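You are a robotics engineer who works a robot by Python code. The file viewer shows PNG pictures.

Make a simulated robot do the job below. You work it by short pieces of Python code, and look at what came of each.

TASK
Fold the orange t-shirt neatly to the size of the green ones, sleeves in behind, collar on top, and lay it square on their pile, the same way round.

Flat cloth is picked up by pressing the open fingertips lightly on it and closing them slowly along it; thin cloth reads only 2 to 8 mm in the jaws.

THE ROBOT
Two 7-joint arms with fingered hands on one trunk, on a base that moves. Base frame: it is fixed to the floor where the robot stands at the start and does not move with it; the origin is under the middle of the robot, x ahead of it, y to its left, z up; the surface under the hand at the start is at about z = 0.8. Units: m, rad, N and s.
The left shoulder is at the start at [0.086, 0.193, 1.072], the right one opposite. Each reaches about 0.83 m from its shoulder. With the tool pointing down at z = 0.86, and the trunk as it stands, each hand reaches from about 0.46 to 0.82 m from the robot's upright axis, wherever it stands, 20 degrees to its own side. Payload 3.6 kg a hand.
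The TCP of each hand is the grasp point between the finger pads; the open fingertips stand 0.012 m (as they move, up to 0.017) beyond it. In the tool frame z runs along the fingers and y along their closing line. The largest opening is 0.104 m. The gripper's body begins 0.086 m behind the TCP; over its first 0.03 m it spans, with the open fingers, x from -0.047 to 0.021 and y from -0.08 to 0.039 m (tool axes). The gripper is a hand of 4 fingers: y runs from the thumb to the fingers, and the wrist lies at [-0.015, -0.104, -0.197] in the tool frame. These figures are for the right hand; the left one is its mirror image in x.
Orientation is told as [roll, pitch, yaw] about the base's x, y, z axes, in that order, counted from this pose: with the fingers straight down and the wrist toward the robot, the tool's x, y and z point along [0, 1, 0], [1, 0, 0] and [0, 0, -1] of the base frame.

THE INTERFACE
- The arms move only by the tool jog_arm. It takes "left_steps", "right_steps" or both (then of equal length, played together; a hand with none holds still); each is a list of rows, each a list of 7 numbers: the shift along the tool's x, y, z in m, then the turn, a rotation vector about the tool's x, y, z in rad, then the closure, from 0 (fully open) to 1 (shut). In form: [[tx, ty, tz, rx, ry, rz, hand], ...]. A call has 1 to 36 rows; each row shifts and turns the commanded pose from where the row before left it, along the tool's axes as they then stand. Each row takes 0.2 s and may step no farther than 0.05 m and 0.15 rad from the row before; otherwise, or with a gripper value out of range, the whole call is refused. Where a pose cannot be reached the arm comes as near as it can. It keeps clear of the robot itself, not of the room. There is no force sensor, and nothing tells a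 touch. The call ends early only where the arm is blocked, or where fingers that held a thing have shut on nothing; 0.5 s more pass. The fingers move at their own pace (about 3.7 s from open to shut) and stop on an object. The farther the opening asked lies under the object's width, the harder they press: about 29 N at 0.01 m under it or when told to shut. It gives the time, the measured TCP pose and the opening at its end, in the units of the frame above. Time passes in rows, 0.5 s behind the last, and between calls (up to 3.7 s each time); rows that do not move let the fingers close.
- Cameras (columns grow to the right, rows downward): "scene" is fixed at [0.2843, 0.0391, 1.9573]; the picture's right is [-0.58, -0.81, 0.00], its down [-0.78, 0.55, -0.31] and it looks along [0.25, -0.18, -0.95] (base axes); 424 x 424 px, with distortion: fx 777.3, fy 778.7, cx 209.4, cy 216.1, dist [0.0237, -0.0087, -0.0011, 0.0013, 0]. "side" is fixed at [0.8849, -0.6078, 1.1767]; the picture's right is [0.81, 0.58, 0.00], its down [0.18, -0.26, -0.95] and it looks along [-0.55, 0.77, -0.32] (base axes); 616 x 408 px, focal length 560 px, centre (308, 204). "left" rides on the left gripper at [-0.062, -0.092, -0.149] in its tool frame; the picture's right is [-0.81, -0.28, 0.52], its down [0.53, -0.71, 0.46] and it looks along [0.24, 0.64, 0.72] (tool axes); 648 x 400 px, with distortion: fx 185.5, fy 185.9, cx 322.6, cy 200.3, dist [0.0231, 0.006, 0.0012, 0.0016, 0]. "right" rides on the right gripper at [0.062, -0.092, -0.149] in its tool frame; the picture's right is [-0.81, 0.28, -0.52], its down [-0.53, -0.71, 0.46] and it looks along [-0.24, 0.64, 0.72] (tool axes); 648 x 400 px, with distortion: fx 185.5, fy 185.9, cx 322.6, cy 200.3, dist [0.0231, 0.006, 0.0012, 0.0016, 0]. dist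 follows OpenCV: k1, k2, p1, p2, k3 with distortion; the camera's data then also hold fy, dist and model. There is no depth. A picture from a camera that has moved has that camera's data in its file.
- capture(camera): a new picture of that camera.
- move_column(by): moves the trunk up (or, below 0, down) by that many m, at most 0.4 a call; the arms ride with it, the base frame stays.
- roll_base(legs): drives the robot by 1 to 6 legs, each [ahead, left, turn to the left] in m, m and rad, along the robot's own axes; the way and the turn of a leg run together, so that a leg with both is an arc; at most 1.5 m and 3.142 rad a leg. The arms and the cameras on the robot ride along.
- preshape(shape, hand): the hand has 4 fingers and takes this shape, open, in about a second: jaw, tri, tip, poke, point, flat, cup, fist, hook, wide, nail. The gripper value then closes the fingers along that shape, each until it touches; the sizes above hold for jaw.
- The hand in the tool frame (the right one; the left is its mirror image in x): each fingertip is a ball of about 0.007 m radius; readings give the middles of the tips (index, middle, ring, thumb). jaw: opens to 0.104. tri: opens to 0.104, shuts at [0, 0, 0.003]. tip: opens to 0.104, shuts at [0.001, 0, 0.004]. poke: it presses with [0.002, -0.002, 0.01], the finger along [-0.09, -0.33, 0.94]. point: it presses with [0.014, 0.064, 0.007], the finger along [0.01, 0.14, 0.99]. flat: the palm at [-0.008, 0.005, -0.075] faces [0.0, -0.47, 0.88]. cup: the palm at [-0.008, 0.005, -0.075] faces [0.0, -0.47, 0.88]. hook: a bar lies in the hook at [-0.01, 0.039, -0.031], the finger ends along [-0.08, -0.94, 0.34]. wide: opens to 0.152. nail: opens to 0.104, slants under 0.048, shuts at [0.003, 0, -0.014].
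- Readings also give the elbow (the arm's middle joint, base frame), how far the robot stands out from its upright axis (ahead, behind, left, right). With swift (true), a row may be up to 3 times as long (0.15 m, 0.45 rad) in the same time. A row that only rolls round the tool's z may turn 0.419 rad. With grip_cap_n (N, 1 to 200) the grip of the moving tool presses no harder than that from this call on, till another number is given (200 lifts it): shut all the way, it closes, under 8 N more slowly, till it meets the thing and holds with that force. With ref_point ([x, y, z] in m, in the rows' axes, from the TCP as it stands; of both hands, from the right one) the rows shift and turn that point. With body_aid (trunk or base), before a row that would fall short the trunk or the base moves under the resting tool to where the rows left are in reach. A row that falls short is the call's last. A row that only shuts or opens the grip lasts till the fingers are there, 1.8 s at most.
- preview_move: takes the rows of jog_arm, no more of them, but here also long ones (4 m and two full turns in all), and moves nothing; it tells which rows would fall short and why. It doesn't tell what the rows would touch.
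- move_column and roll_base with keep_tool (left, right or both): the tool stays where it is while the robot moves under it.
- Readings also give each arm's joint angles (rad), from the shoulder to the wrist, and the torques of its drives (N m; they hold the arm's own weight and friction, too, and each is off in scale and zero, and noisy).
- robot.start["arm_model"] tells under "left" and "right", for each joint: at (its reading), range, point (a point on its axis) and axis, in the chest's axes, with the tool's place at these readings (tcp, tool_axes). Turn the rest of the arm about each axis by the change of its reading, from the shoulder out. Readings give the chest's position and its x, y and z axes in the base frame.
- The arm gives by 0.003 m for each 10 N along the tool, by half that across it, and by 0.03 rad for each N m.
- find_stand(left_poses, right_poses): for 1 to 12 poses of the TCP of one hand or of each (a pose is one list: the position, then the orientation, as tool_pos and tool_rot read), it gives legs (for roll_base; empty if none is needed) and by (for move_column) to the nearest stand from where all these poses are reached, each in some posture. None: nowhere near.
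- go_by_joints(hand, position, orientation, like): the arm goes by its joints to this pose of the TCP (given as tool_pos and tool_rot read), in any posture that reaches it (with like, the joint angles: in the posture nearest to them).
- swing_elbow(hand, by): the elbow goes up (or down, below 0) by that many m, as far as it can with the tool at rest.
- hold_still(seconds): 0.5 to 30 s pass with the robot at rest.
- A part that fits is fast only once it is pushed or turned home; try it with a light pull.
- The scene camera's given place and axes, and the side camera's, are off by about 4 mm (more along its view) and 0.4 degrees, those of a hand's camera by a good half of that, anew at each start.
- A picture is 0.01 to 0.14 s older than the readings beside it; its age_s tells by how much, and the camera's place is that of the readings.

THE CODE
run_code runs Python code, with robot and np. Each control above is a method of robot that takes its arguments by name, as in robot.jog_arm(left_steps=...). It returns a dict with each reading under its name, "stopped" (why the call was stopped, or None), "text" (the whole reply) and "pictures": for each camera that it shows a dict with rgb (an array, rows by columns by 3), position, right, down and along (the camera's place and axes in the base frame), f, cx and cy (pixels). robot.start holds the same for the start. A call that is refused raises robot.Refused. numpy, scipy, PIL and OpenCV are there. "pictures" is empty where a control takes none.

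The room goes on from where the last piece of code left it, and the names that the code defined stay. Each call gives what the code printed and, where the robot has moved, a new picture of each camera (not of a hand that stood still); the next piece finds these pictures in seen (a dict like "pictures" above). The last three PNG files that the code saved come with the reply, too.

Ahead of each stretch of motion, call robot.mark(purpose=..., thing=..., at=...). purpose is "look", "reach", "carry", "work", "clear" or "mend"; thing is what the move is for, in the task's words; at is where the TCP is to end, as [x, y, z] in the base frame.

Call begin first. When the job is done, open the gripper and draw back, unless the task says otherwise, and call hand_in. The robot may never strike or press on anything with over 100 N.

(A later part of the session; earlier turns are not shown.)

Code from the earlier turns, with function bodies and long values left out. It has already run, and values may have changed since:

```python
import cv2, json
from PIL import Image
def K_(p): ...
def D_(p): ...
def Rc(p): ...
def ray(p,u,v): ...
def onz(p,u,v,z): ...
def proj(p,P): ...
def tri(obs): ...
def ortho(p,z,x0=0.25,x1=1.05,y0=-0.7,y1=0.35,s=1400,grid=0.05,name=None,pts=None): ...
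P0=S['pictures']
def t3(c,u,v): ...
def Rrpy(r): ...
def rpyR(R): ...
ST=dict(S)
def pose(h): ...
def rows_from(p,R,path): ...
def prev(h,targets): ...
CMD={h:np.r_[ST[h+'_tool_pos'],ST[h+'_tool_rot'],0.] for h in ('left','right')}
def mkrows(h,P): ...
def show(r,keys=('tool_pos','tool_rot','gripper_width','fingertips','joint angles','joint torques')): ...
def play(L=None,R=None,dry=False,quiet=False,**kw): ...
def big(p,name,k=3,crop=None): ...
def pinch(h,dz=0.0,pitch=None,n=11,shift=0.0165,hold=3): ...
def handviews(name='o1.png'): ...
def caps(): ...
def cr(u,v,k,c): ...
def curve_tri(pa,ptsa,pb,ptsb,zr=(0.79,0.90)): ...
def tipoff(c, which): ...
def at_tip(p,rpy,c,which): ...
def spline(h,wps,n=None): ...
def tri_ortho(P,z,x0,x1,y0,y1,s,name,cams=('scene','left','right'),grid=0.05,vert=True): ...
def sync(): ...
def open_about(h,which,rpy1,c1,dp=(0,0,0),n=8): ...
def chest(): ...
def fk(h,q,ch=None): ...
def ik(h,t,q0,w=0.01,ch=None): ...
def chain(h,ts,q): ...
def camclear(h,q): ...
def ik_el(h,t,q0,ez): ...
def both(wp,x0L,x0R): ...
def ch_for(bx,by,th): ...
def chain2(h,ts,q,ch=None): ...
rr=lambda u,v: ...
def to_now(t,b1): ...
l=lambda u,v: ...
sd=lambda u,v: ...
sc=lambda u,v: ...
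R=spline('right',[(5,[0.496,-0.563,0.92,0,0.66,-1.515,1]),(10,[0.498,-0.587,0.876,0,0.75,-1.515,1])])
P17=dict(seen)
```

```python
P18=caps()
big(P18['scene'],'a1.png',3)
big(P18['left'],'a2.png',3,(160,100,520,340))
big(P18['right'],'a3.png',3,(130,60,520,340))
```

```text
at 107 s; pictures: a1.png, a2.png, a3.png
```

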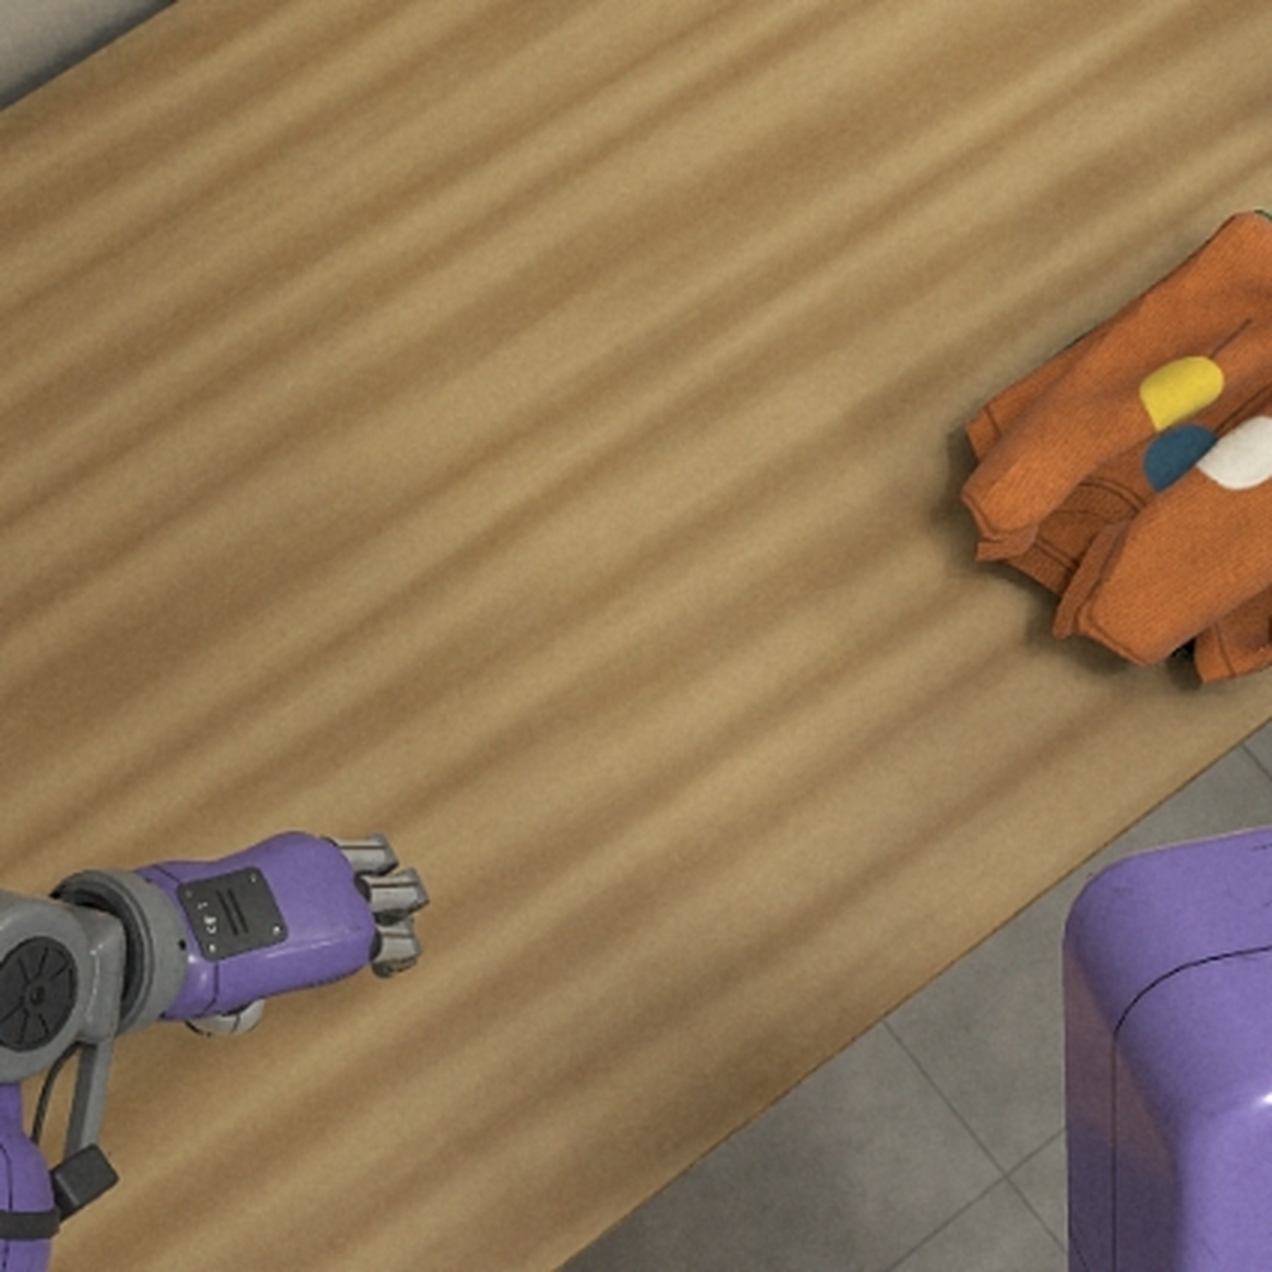

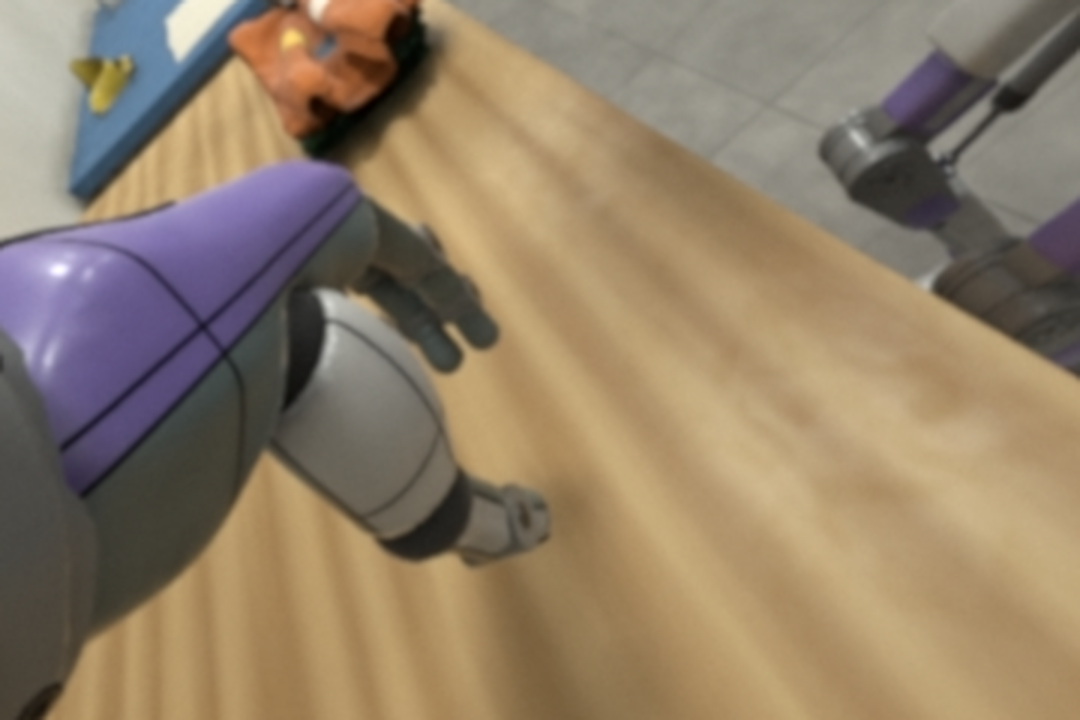

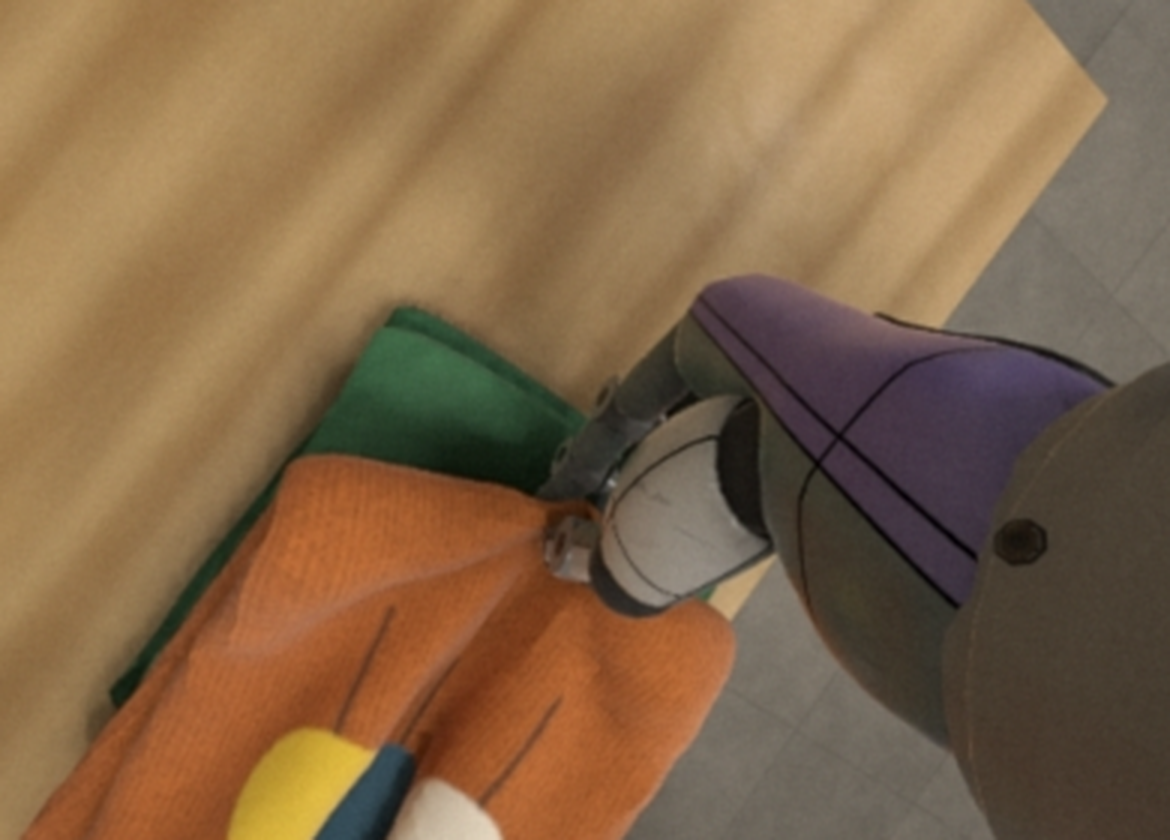

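```python
big(P18['right'],'b1.png',2)
big(P18['scene'],'b2.png',6,(300,50,424,250))
tri_ortho(P18,0.86,0.35,0.65,-0.68,-0.28,2200,'b3.png',cams=('scene','right'))
for c in P18: print(c,P18[c]['position'],P18[c]['along'])
```

```text
scene [0.2843 0.0391 1.9573] [ 0.251  -0.1786 -0.9514]
side [ 0.8849 -0.6078  1.1767] [-0.5542  0.7703 -0.3155]
left [0.4669 0.1434 1.0706] [ 0.1277 -0.6753 -0.7265]
right [ 0.5615 -0.6166  1.0465] [-0.2439  0.0029 -0.9697]
at 107 s; pictures: b1.png, b2.png, b3.png
```

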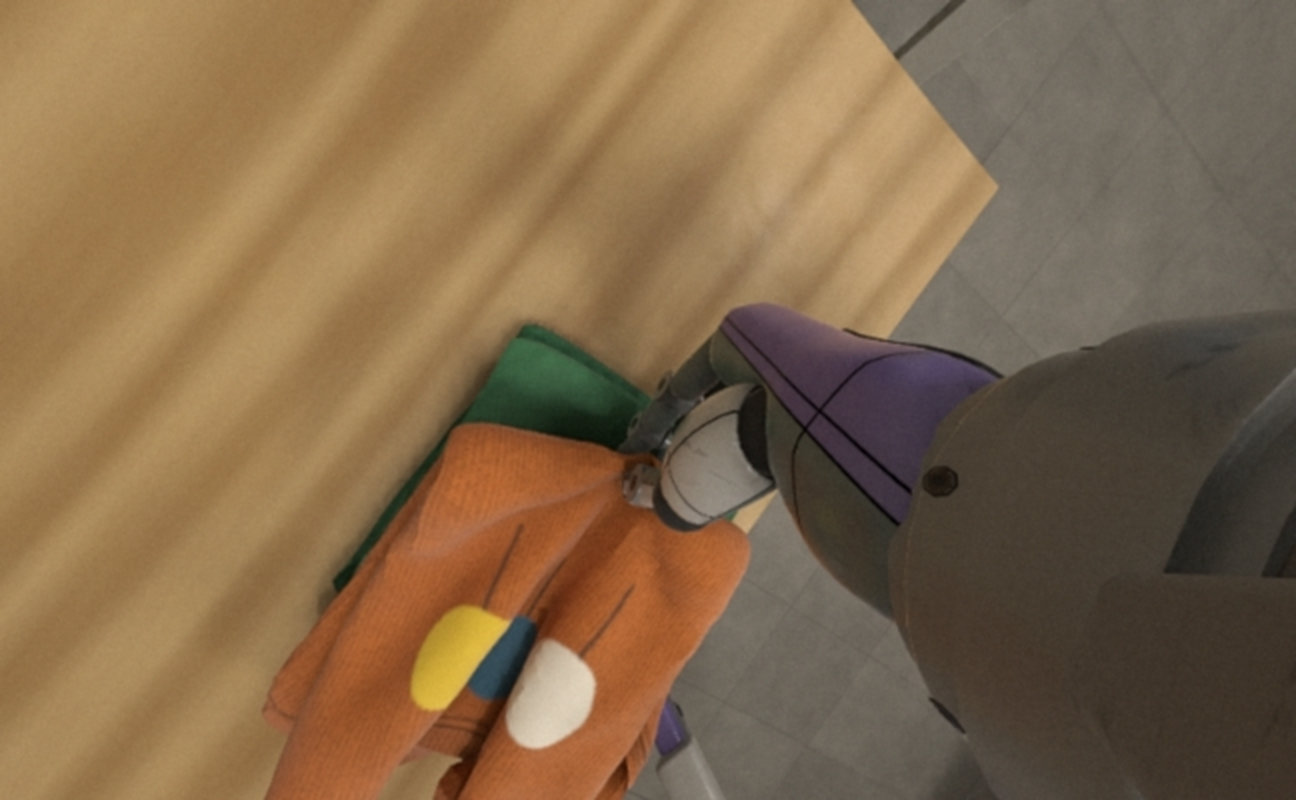

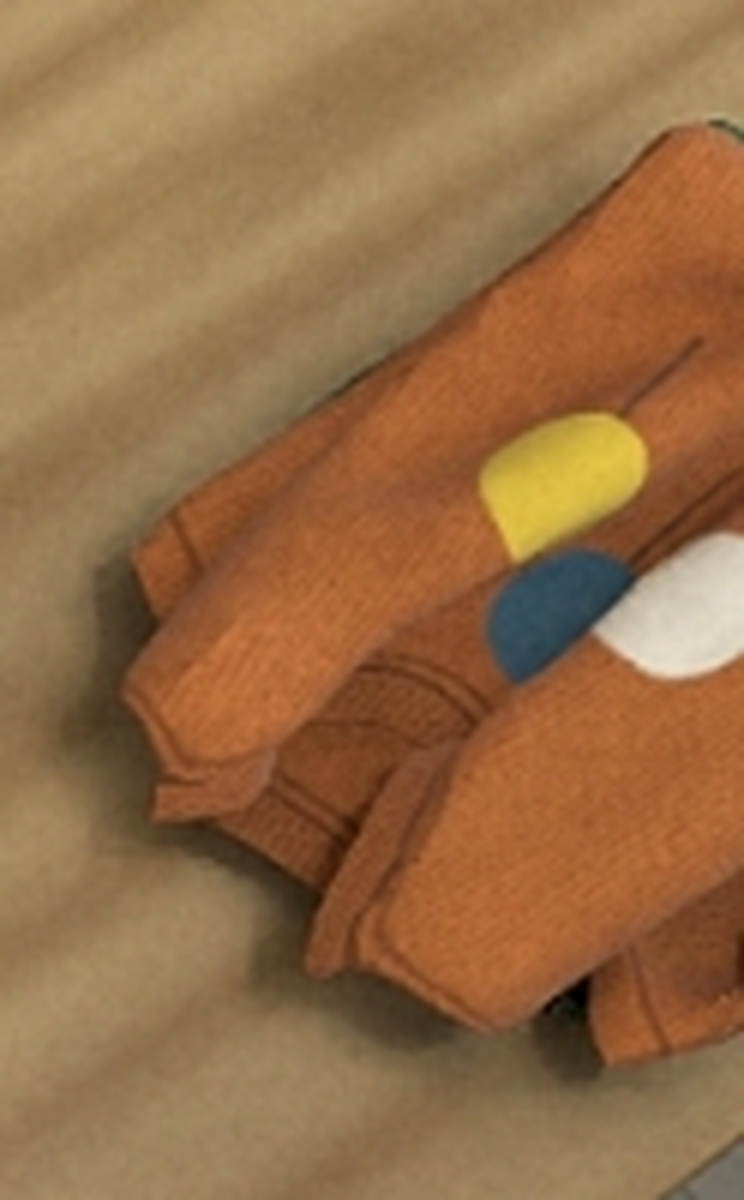

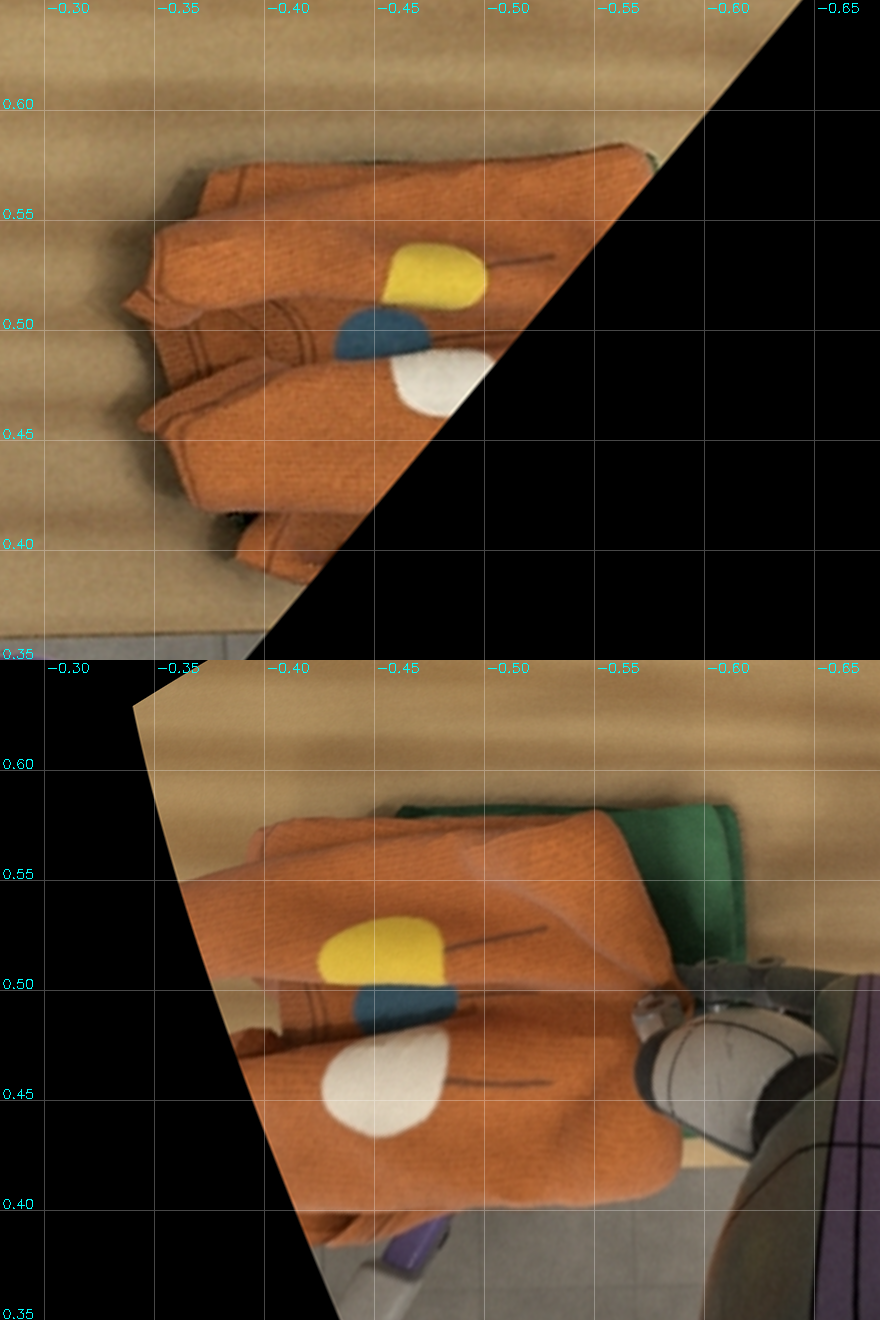

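```python
print({k:v for k,v in ST.items() if 'elbow' in k or 'joint' in k or 'chest' in k})
L=spline('left',[(8,[0.50,-0.22,0.965,0,0,-0.85,0.7]),(16,[0.488,-0.42,0.945,0,0,0.056,0.95])])
R=spline('right',[(7,[0.497,-0.612,0.866,0,0.75,-1.515,1])],n=16)
play(L,R,dry=True)
big(P0['scene'],'c1.png',6,(300,50,424,250))
```

```text
{'left_joint angles': [2.042, 1.363, -1.293, 1.93, 2.1, -1.316, -0.909], 'left_joint torques': [6.24, 0.58, 7.08, 0.23, 0.75, 0.11, 0.08], 'left_elbow': [0.338, 0.34, 1.073], 'right_joint angles': [2.224, 0.81, -1.646, 0.888, 1.717, -1.602, 1.293], 'right_joint torques': [17.51, 0.09, 4.8, 0.22, -0.03, 0.03, 0.03], 'right_elbow': [0.212, -0.553, 1.089], 'chest position': [0.0886, -0.0973, 1.0875], 'chest axes': [[0.7923, -0.2456, -0.5585], [0.296, 0.9552, -0.0001], [0.5335, -0.1653, 0.8295]], "left joints allow a turn about the tool's z of": [2.443, -3.316], "right joints allow a turn about the tool's z of": [0.349, -1.745]}
left_steps 16 max step 0.0442 0.15
right_steps 16 max step 0.0057 0.0
every row is in reach
left fingertips at the last pose, as now bent (base frame): [[0.522, -0.424, 0.94], [0.521, -0.407, 0.94], [0.52, -0.39, 0.944], [0.455, -0.422, 0.941]]
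right fingertips at the last pose, as now bent (base frame): [[0.503, -0.616, 0.858], [0.486, -0.617, 0.858], [0.469, -0.616, 0.862], [0.495, -0.608, 0.868]]
at 107 s; pictures: scene, side, c1.png
```

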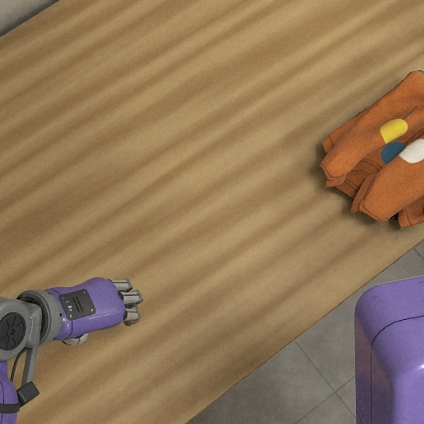

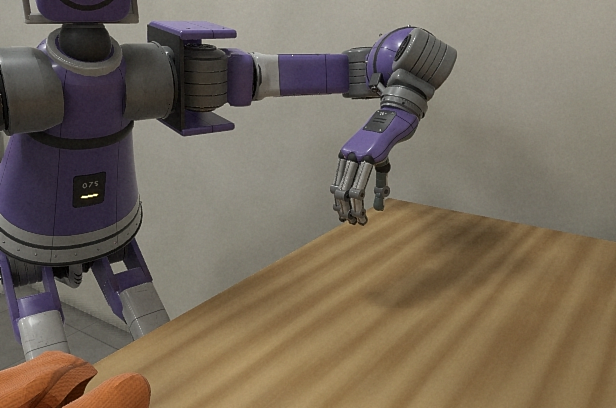

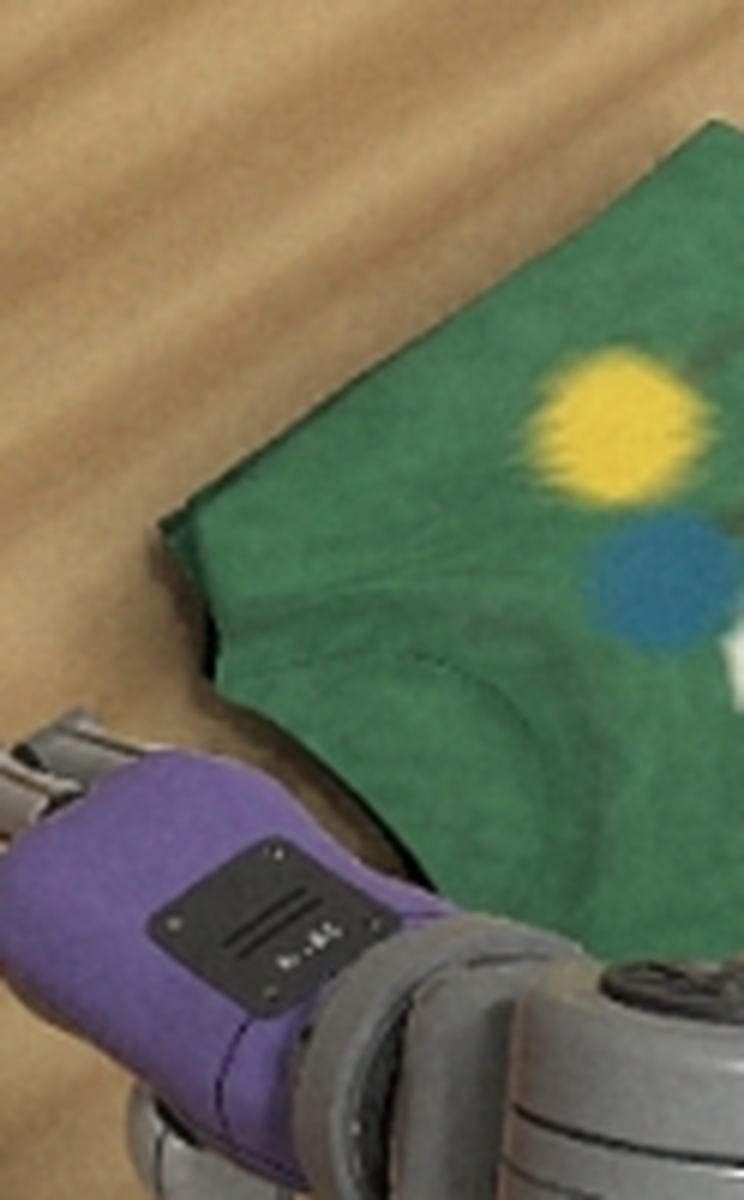

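```python
L=spline('left',[(9,[0.50,-0.23,0.96,0,0,-0.85,0.75]),(18,[0.492,-0.465,0.935,0,0,0.056,1.0])])
R=spline('right',[(8,[0.497,-0.613,0.866,0,0.75,-1.515,1])],n=18)
play(L,R,dry=True)
robot.mark(purpose='carry',thing='orange t-shirt',at=[0.497,-0.613,0.866])
r=play(L,R)
```

```text
left_steps 18 max step 0.0408 0.133
right_steps 18 max step 0.0051 0.0
left hand would fall short: row 16, 17, 18 (row 16: the arm would meet the robot's body; short by 0.006 m and 0.017 rad; no clear posture reaches the last pose from here; it does with the base 0.0 m ahead and -0.1 to the left; it does with the tool turned by [-0.175, -0.192, 0.0] rad about the base axes; with body_aid the robot looks for a place from which the rows are in reach)
left fingertips at the last pose, as now bent (base frame): [[0.526, -0.469, 0.93], [0.525, -0.452, 0.931], [0.524, -0.435, 0.935], [0.459, -0.467, 0.932]]
right fingertips at the last pose, as now bent (base frame): [[0.503, -0.616, 0.858], [0.486, -0.617, 0.858], [0.469, -0.617, 0.862], [0.495, -0.609, 0.868]]
t 110.9 stopped None chest [0.0887, -0.0973, 1.0865] base [0.0244, -0.077, -0.302]
left cmd [0.492, -0.465, 0.935, 0.0, 0.0, 0.056, 1.0] err mm [1.4, 25.4, 4.1]
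    tool_pos=[0.4934, -0.4396, 0.9391] tool_rot=[0.002, 0.005, -0.047] gripper_width=0.0056 fingertips=[[-0.0054, 0.0098, 0.004], [0.0111, 0.0097, 0.0042], [0.0278, 0.0108, -0.0002], [0.0, -0.0115, 0.0032]] joint angles=[2.323, -0.358, -1.56, 0.997, 1.077, -1.63, 1.578] joint torques=[11.1, 1.84, 5.43, -0.37, -0.85, -0.12, 0.09]
right cmd [0.497, -0.613, 0.866, 0.0, 0.75, -1.515, 1.0] err mm [-0.6, 0.0, -0.5]
    tool_pos=[0.4964, -0.613, 0.8655] tool_rot=[0.005, 0.751, -1.511] gripper_width=0.0043 fingertips=[[0.0062, 0.0079, 0.0027], [-0.0121, 0.008, 0.0029], [-0.0276, 0.0041, 0.002], [-0.0019, -0.0046, 0.0007]] joint angles=[2.22, 0.766, -1.695, 0.719, 1.758, -1.583, 1.162] joint torques=[17.7, 0.16, 4.05, -0.37, 0.03, -0.05, -0.04]
at 111 s; pictures: scene, right, left, side
```

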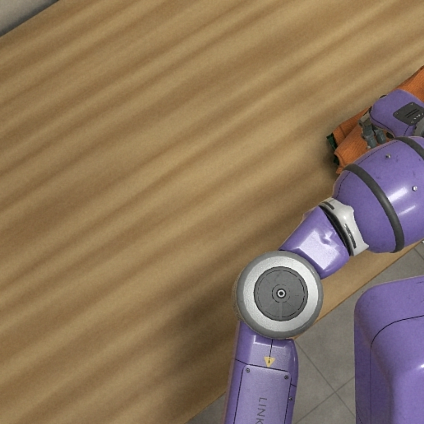

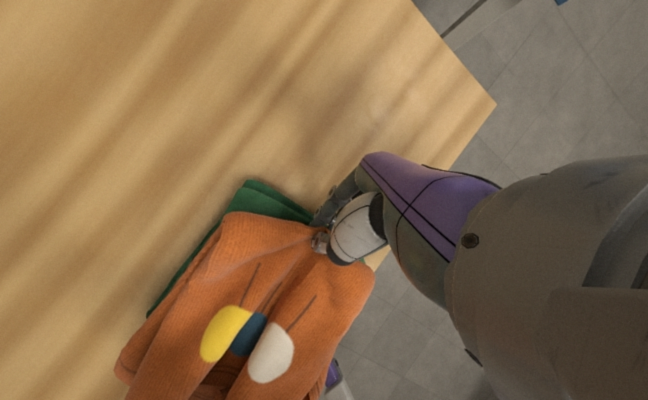

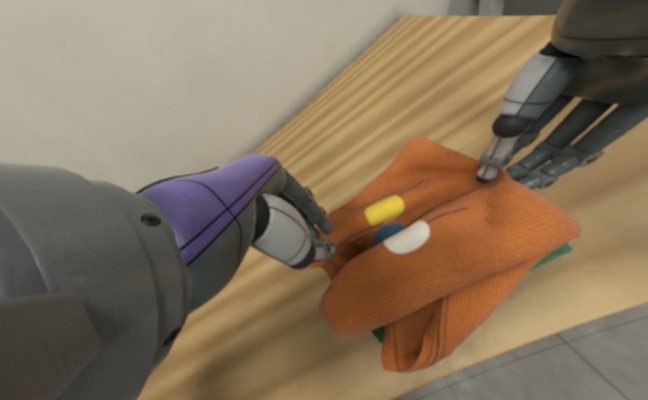

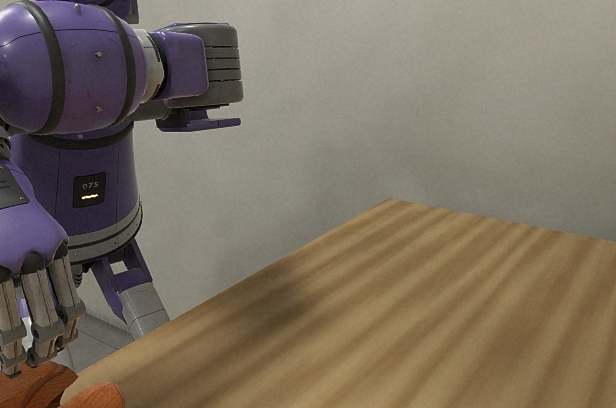

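```python
print(r['text'][:900])
P19=dict(seen)
CMD['left'][:6]=np.r_[ST['left_tool_pos'],ST['left_tool_rot']]
big(P19['left'],'d1.png',4,(290,110,600,390))
big(P19['right'],'d2.png',4,(100,160,400,400))
tri_ortho(P19,0.86,0.35,0.65,-0.68,-0.28,2200,'d3.png',cams=('left','right'))
```

```text
t: 110.9
left_tool_pos: [0.4934, -0.4396, 0.9391]
left_tool_rot: [0.002, 0.005, -0.047]
left_gripper_width: 0.0056
left_shape: jaw
left_fingertips: [[-0.0054, 0.0098, 0.004], [0.0111, 0.0097, 0.0042], [0.0278, 0.0108, -0.0002], [0.0, -0.0115, 0.0032]]
left_joint angles: [2.323, -0.358, -1.56, 0.997, 1.077, -1.63, 1.578]
left_joint torques: [11.1, 1.84, 5.43, -0.37, -0.85, -0.12, 0.09]
left_elbow: [0.387, -0.131, 1.12]
left hand out of reach, approached as far as the arm can: row 16 (row 16: the arm would meet the robot's body; short by 0.006 m and 0.017 rad)
right_tool_pos: [0.4964, -0.613, 0.8655]
right_tool_rot: [0.005, 0.751, -1.511]
right_gripper_width: 0.0043
right_shape: jaw
right_fingertips: [[0.0062, 0.0079, 0.0027], [-0.0121, 0.008, 0.0029], [-0.0276, 0.0041, 0.002], [-0.0019, -0.0046, 0.0007]]
right_joint angles: [2.22, 0.766, -1.695, 0.719, 1.758, -1.583, 1.162]
right_joint to
at 111 s; pictures: d1.png, d2.png, d3.png
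```

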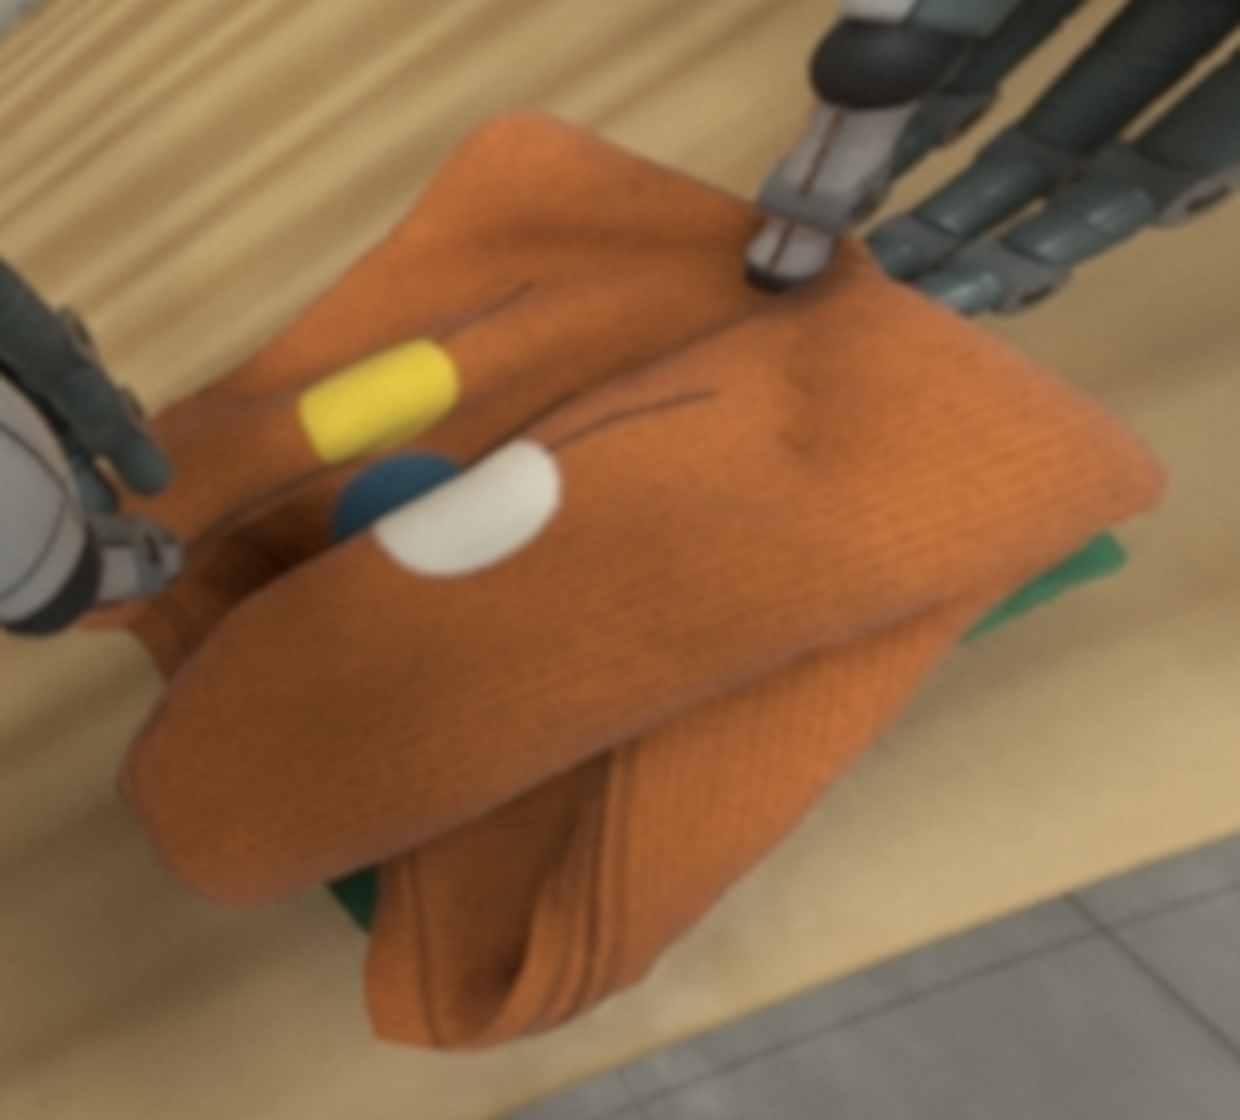

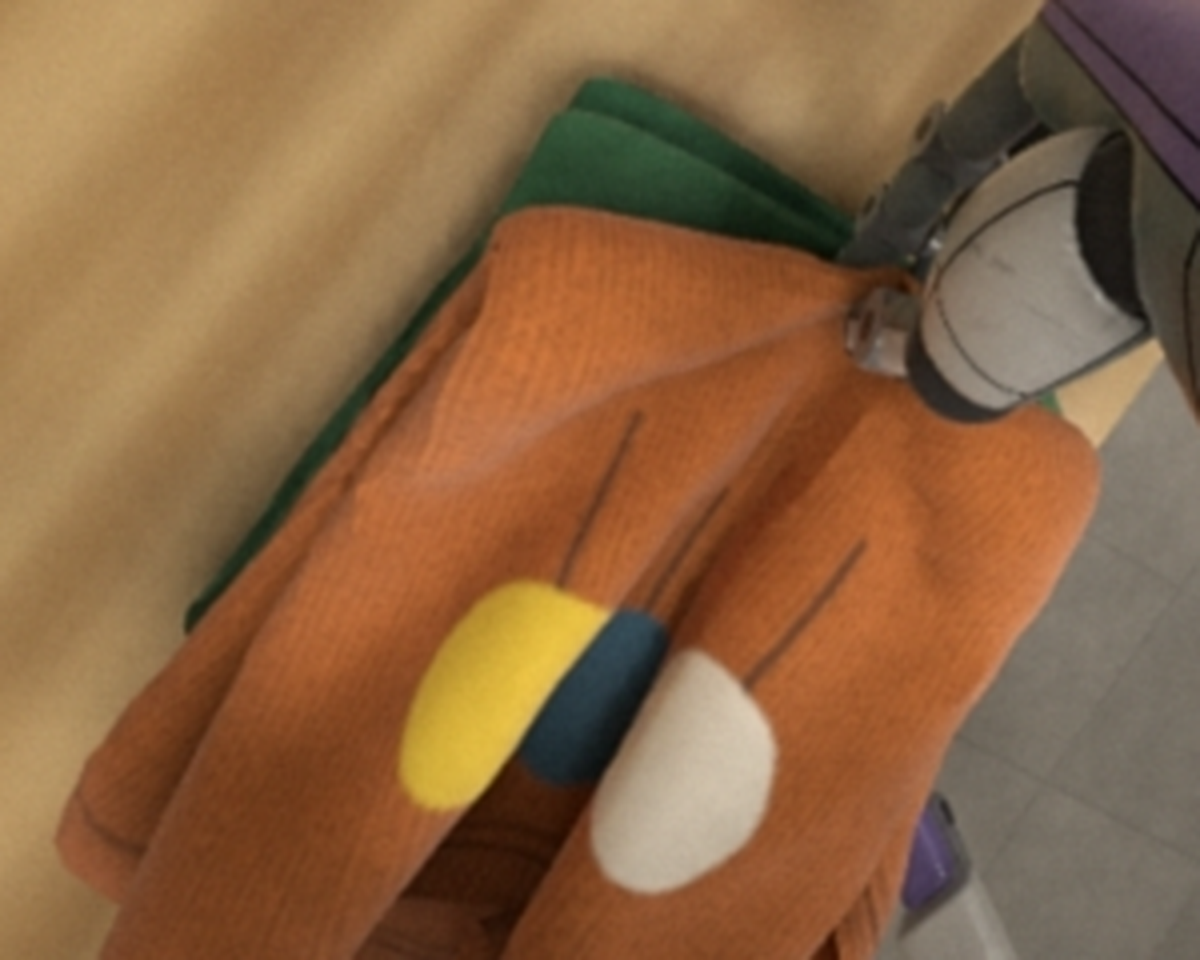

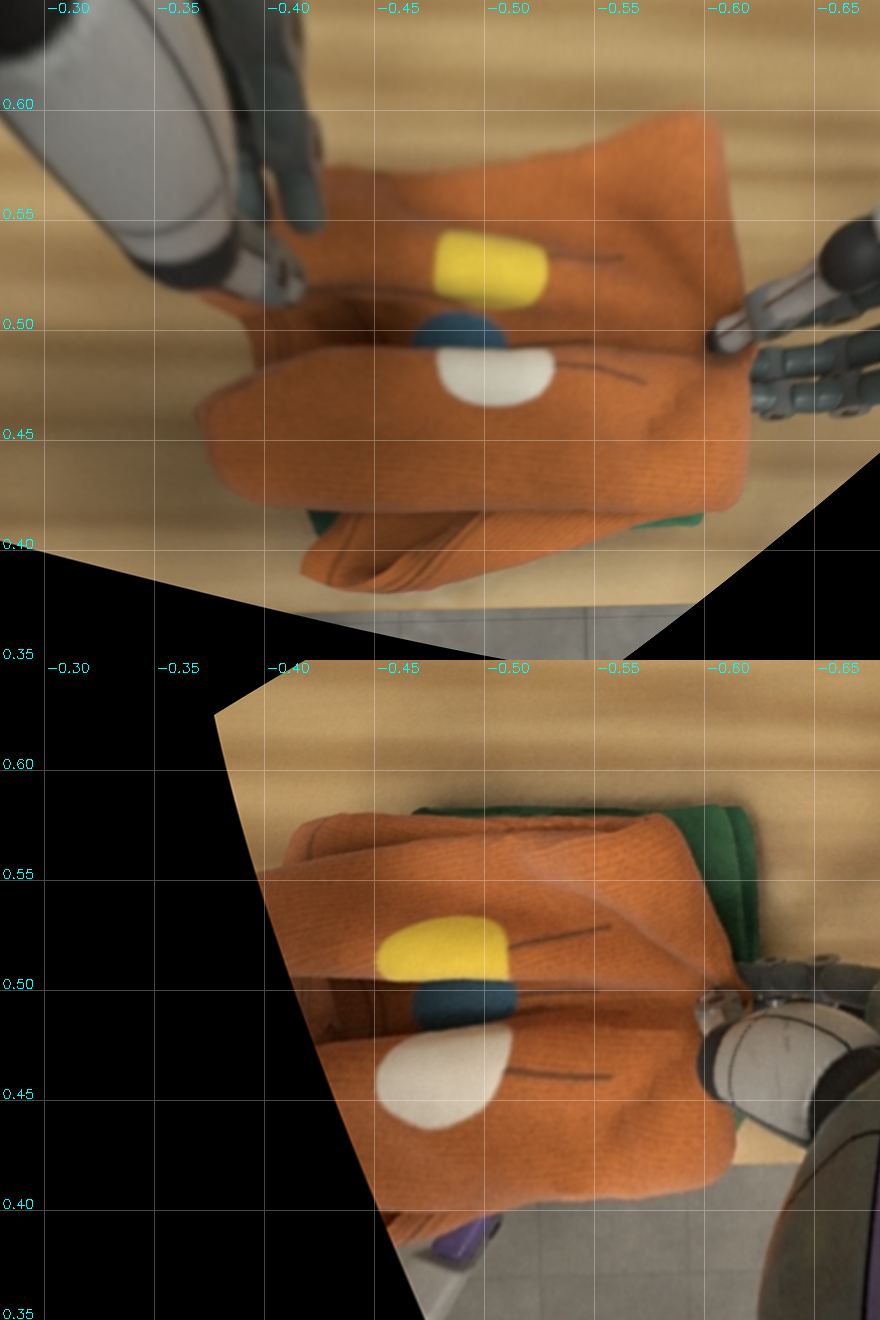

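```python
l=lambda u,v:(P19['left'],)+cr(u,v,4,(290,110)); q=lambda u,v:(P19['right'],)+cr(u,v,4,(100,160))
for n,a,b in [('farfold',(520,110),(520,212)),('ystr end',(533,286),(638,412)),('ystr top',(440,338),(562,586)),('wstr end',(714,394),(864,541)),('wstr top',(555,444),(748,688)),('nearfold',(1160,480),(1090,450)),('bstr end',(572,396),(728,490)),('ytop',(302,410),(410,795)),('wtop',(385,535),(630,888))]:
    X,e=tri([l(*a),q(*b)]); print(n,X.round(3),e)
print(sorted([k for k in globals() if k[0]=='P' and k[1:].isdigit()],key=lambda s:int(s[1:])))
ims=[]
for k in sorted([k for k in globals() if k[0]=='P' and k[1:].isdigit()],key=lambda s:int(s[1:])):
    v=globals()[k]
    if isinstance(v,dict) and 'scene' in v:
        a=v['scene']['rgb'].copy(); cv2.putText(a,k,(5,25),0,0.9,(255,255,255),2); ims.append(a)
while len(ims)%4: ims.append(ims[0]*0)
Image.fromarray(np.vstack([np.hstack(ims[i:i+4]) for i in range(0,len(ims),4)])).save('e1.png')
```

```text
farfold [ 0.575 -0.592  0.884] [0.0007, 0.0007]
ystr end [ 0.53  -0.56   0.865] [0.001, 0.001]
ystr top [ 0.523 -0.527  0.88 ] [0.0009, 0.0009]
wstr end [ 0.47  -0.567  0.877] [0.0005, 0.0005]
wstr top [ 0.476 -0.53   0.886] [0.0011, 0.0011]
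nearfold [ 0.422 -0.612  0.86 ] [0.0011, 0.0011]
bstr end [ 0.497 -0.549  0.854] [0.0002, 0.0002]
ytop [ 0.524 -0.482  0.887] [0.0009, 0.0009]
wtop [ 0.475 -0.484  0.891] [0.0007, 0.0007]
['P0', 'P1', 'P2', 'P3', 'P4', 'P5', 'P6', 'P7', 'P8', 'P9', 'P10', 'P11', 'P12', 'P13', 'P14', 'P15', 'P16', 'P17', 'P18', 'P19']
at 111 s; pictures: none, as the robot has not moved
```

View e1.png

```text
The path e1.png is not an absolute path, it should start with `/`. Maybe you meant /e1.png?
```

```python
import os; print(os.getcwd())
Image.open('e1.png').resize((1360,1700)).save('e2.png')
```

```text
/workdir/runs/start0
at 111 s; pictures: e2.png
```

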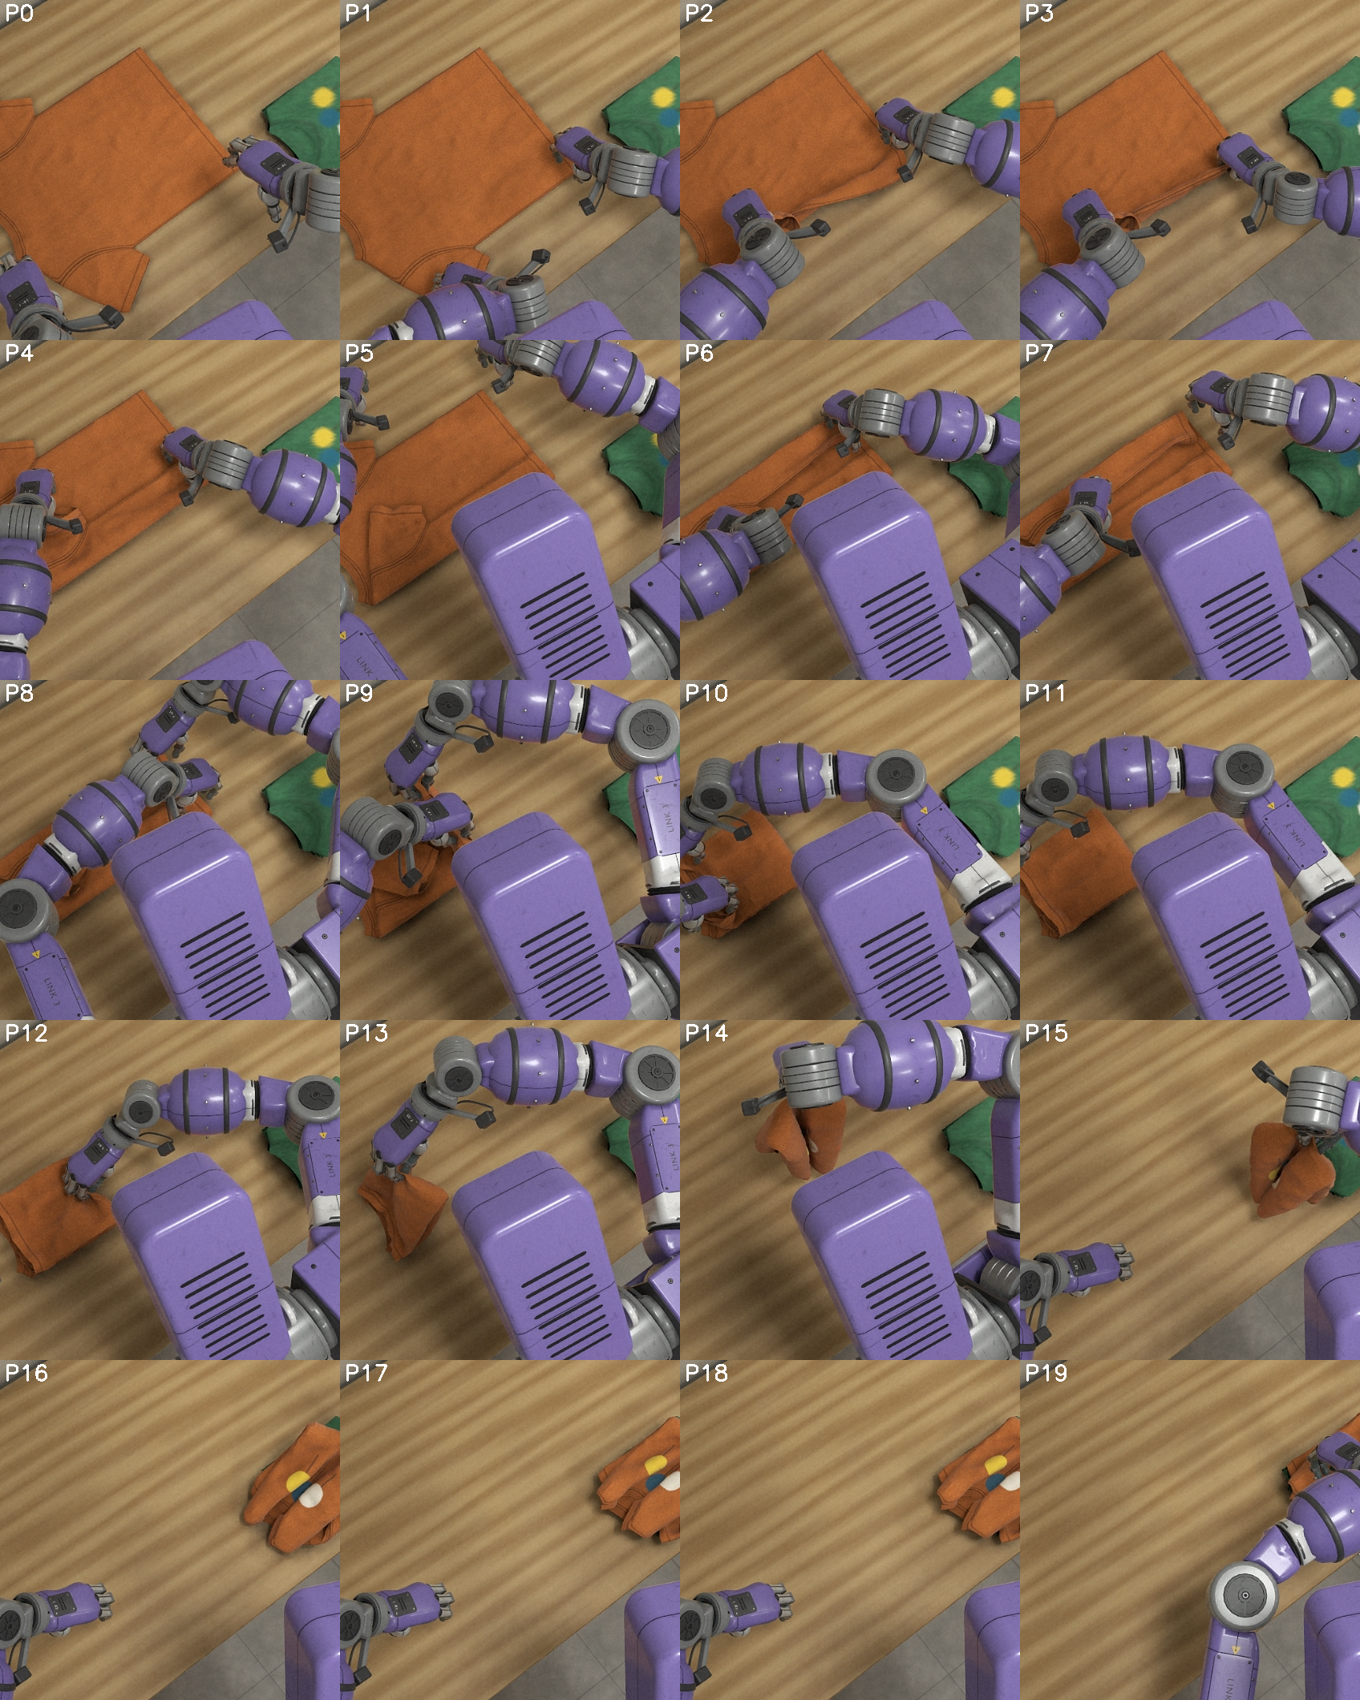

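```python
def avgcap(c,n=6):
    ps=[robot.capture(camera=c)['pictures'][c] for i in range(n)]
    p=dict(ps[0]); p['rgb']=np.mean([x['rgb'].astype(float) for x in ps],0).round().astype(np.uint8); return p
def enh(a,k=8,s=2.0,amt=2.0):
    a=a.astype(np.float32); b=cv2.GaussianBlur(a,(0,0),s); a=np.clip(a+amt*(a-b),0,255).astype(np.uint8)
    return cv2.resize(a,None,fx=k,fy=k,interpolation=cv2.INTER_CUBIC)
pl=avgcap('left')
Image.fromarray(enh(pl['rgb'][235:385,350:560],6)).save('f1.png')
o=ortho(pl,0.855,0.36,0.48,-0.60,-0.38,s=5000,grid=0.02)
Image.fromarray(o).save('f2.png')
Image.fromarray(enh(P0['scene']['rgb'][40:400,0:330],3,1.5,1.5)).save('f3.png')
```

```text
at 111 s; pictures: f1.png, f2.png, f3.png
```

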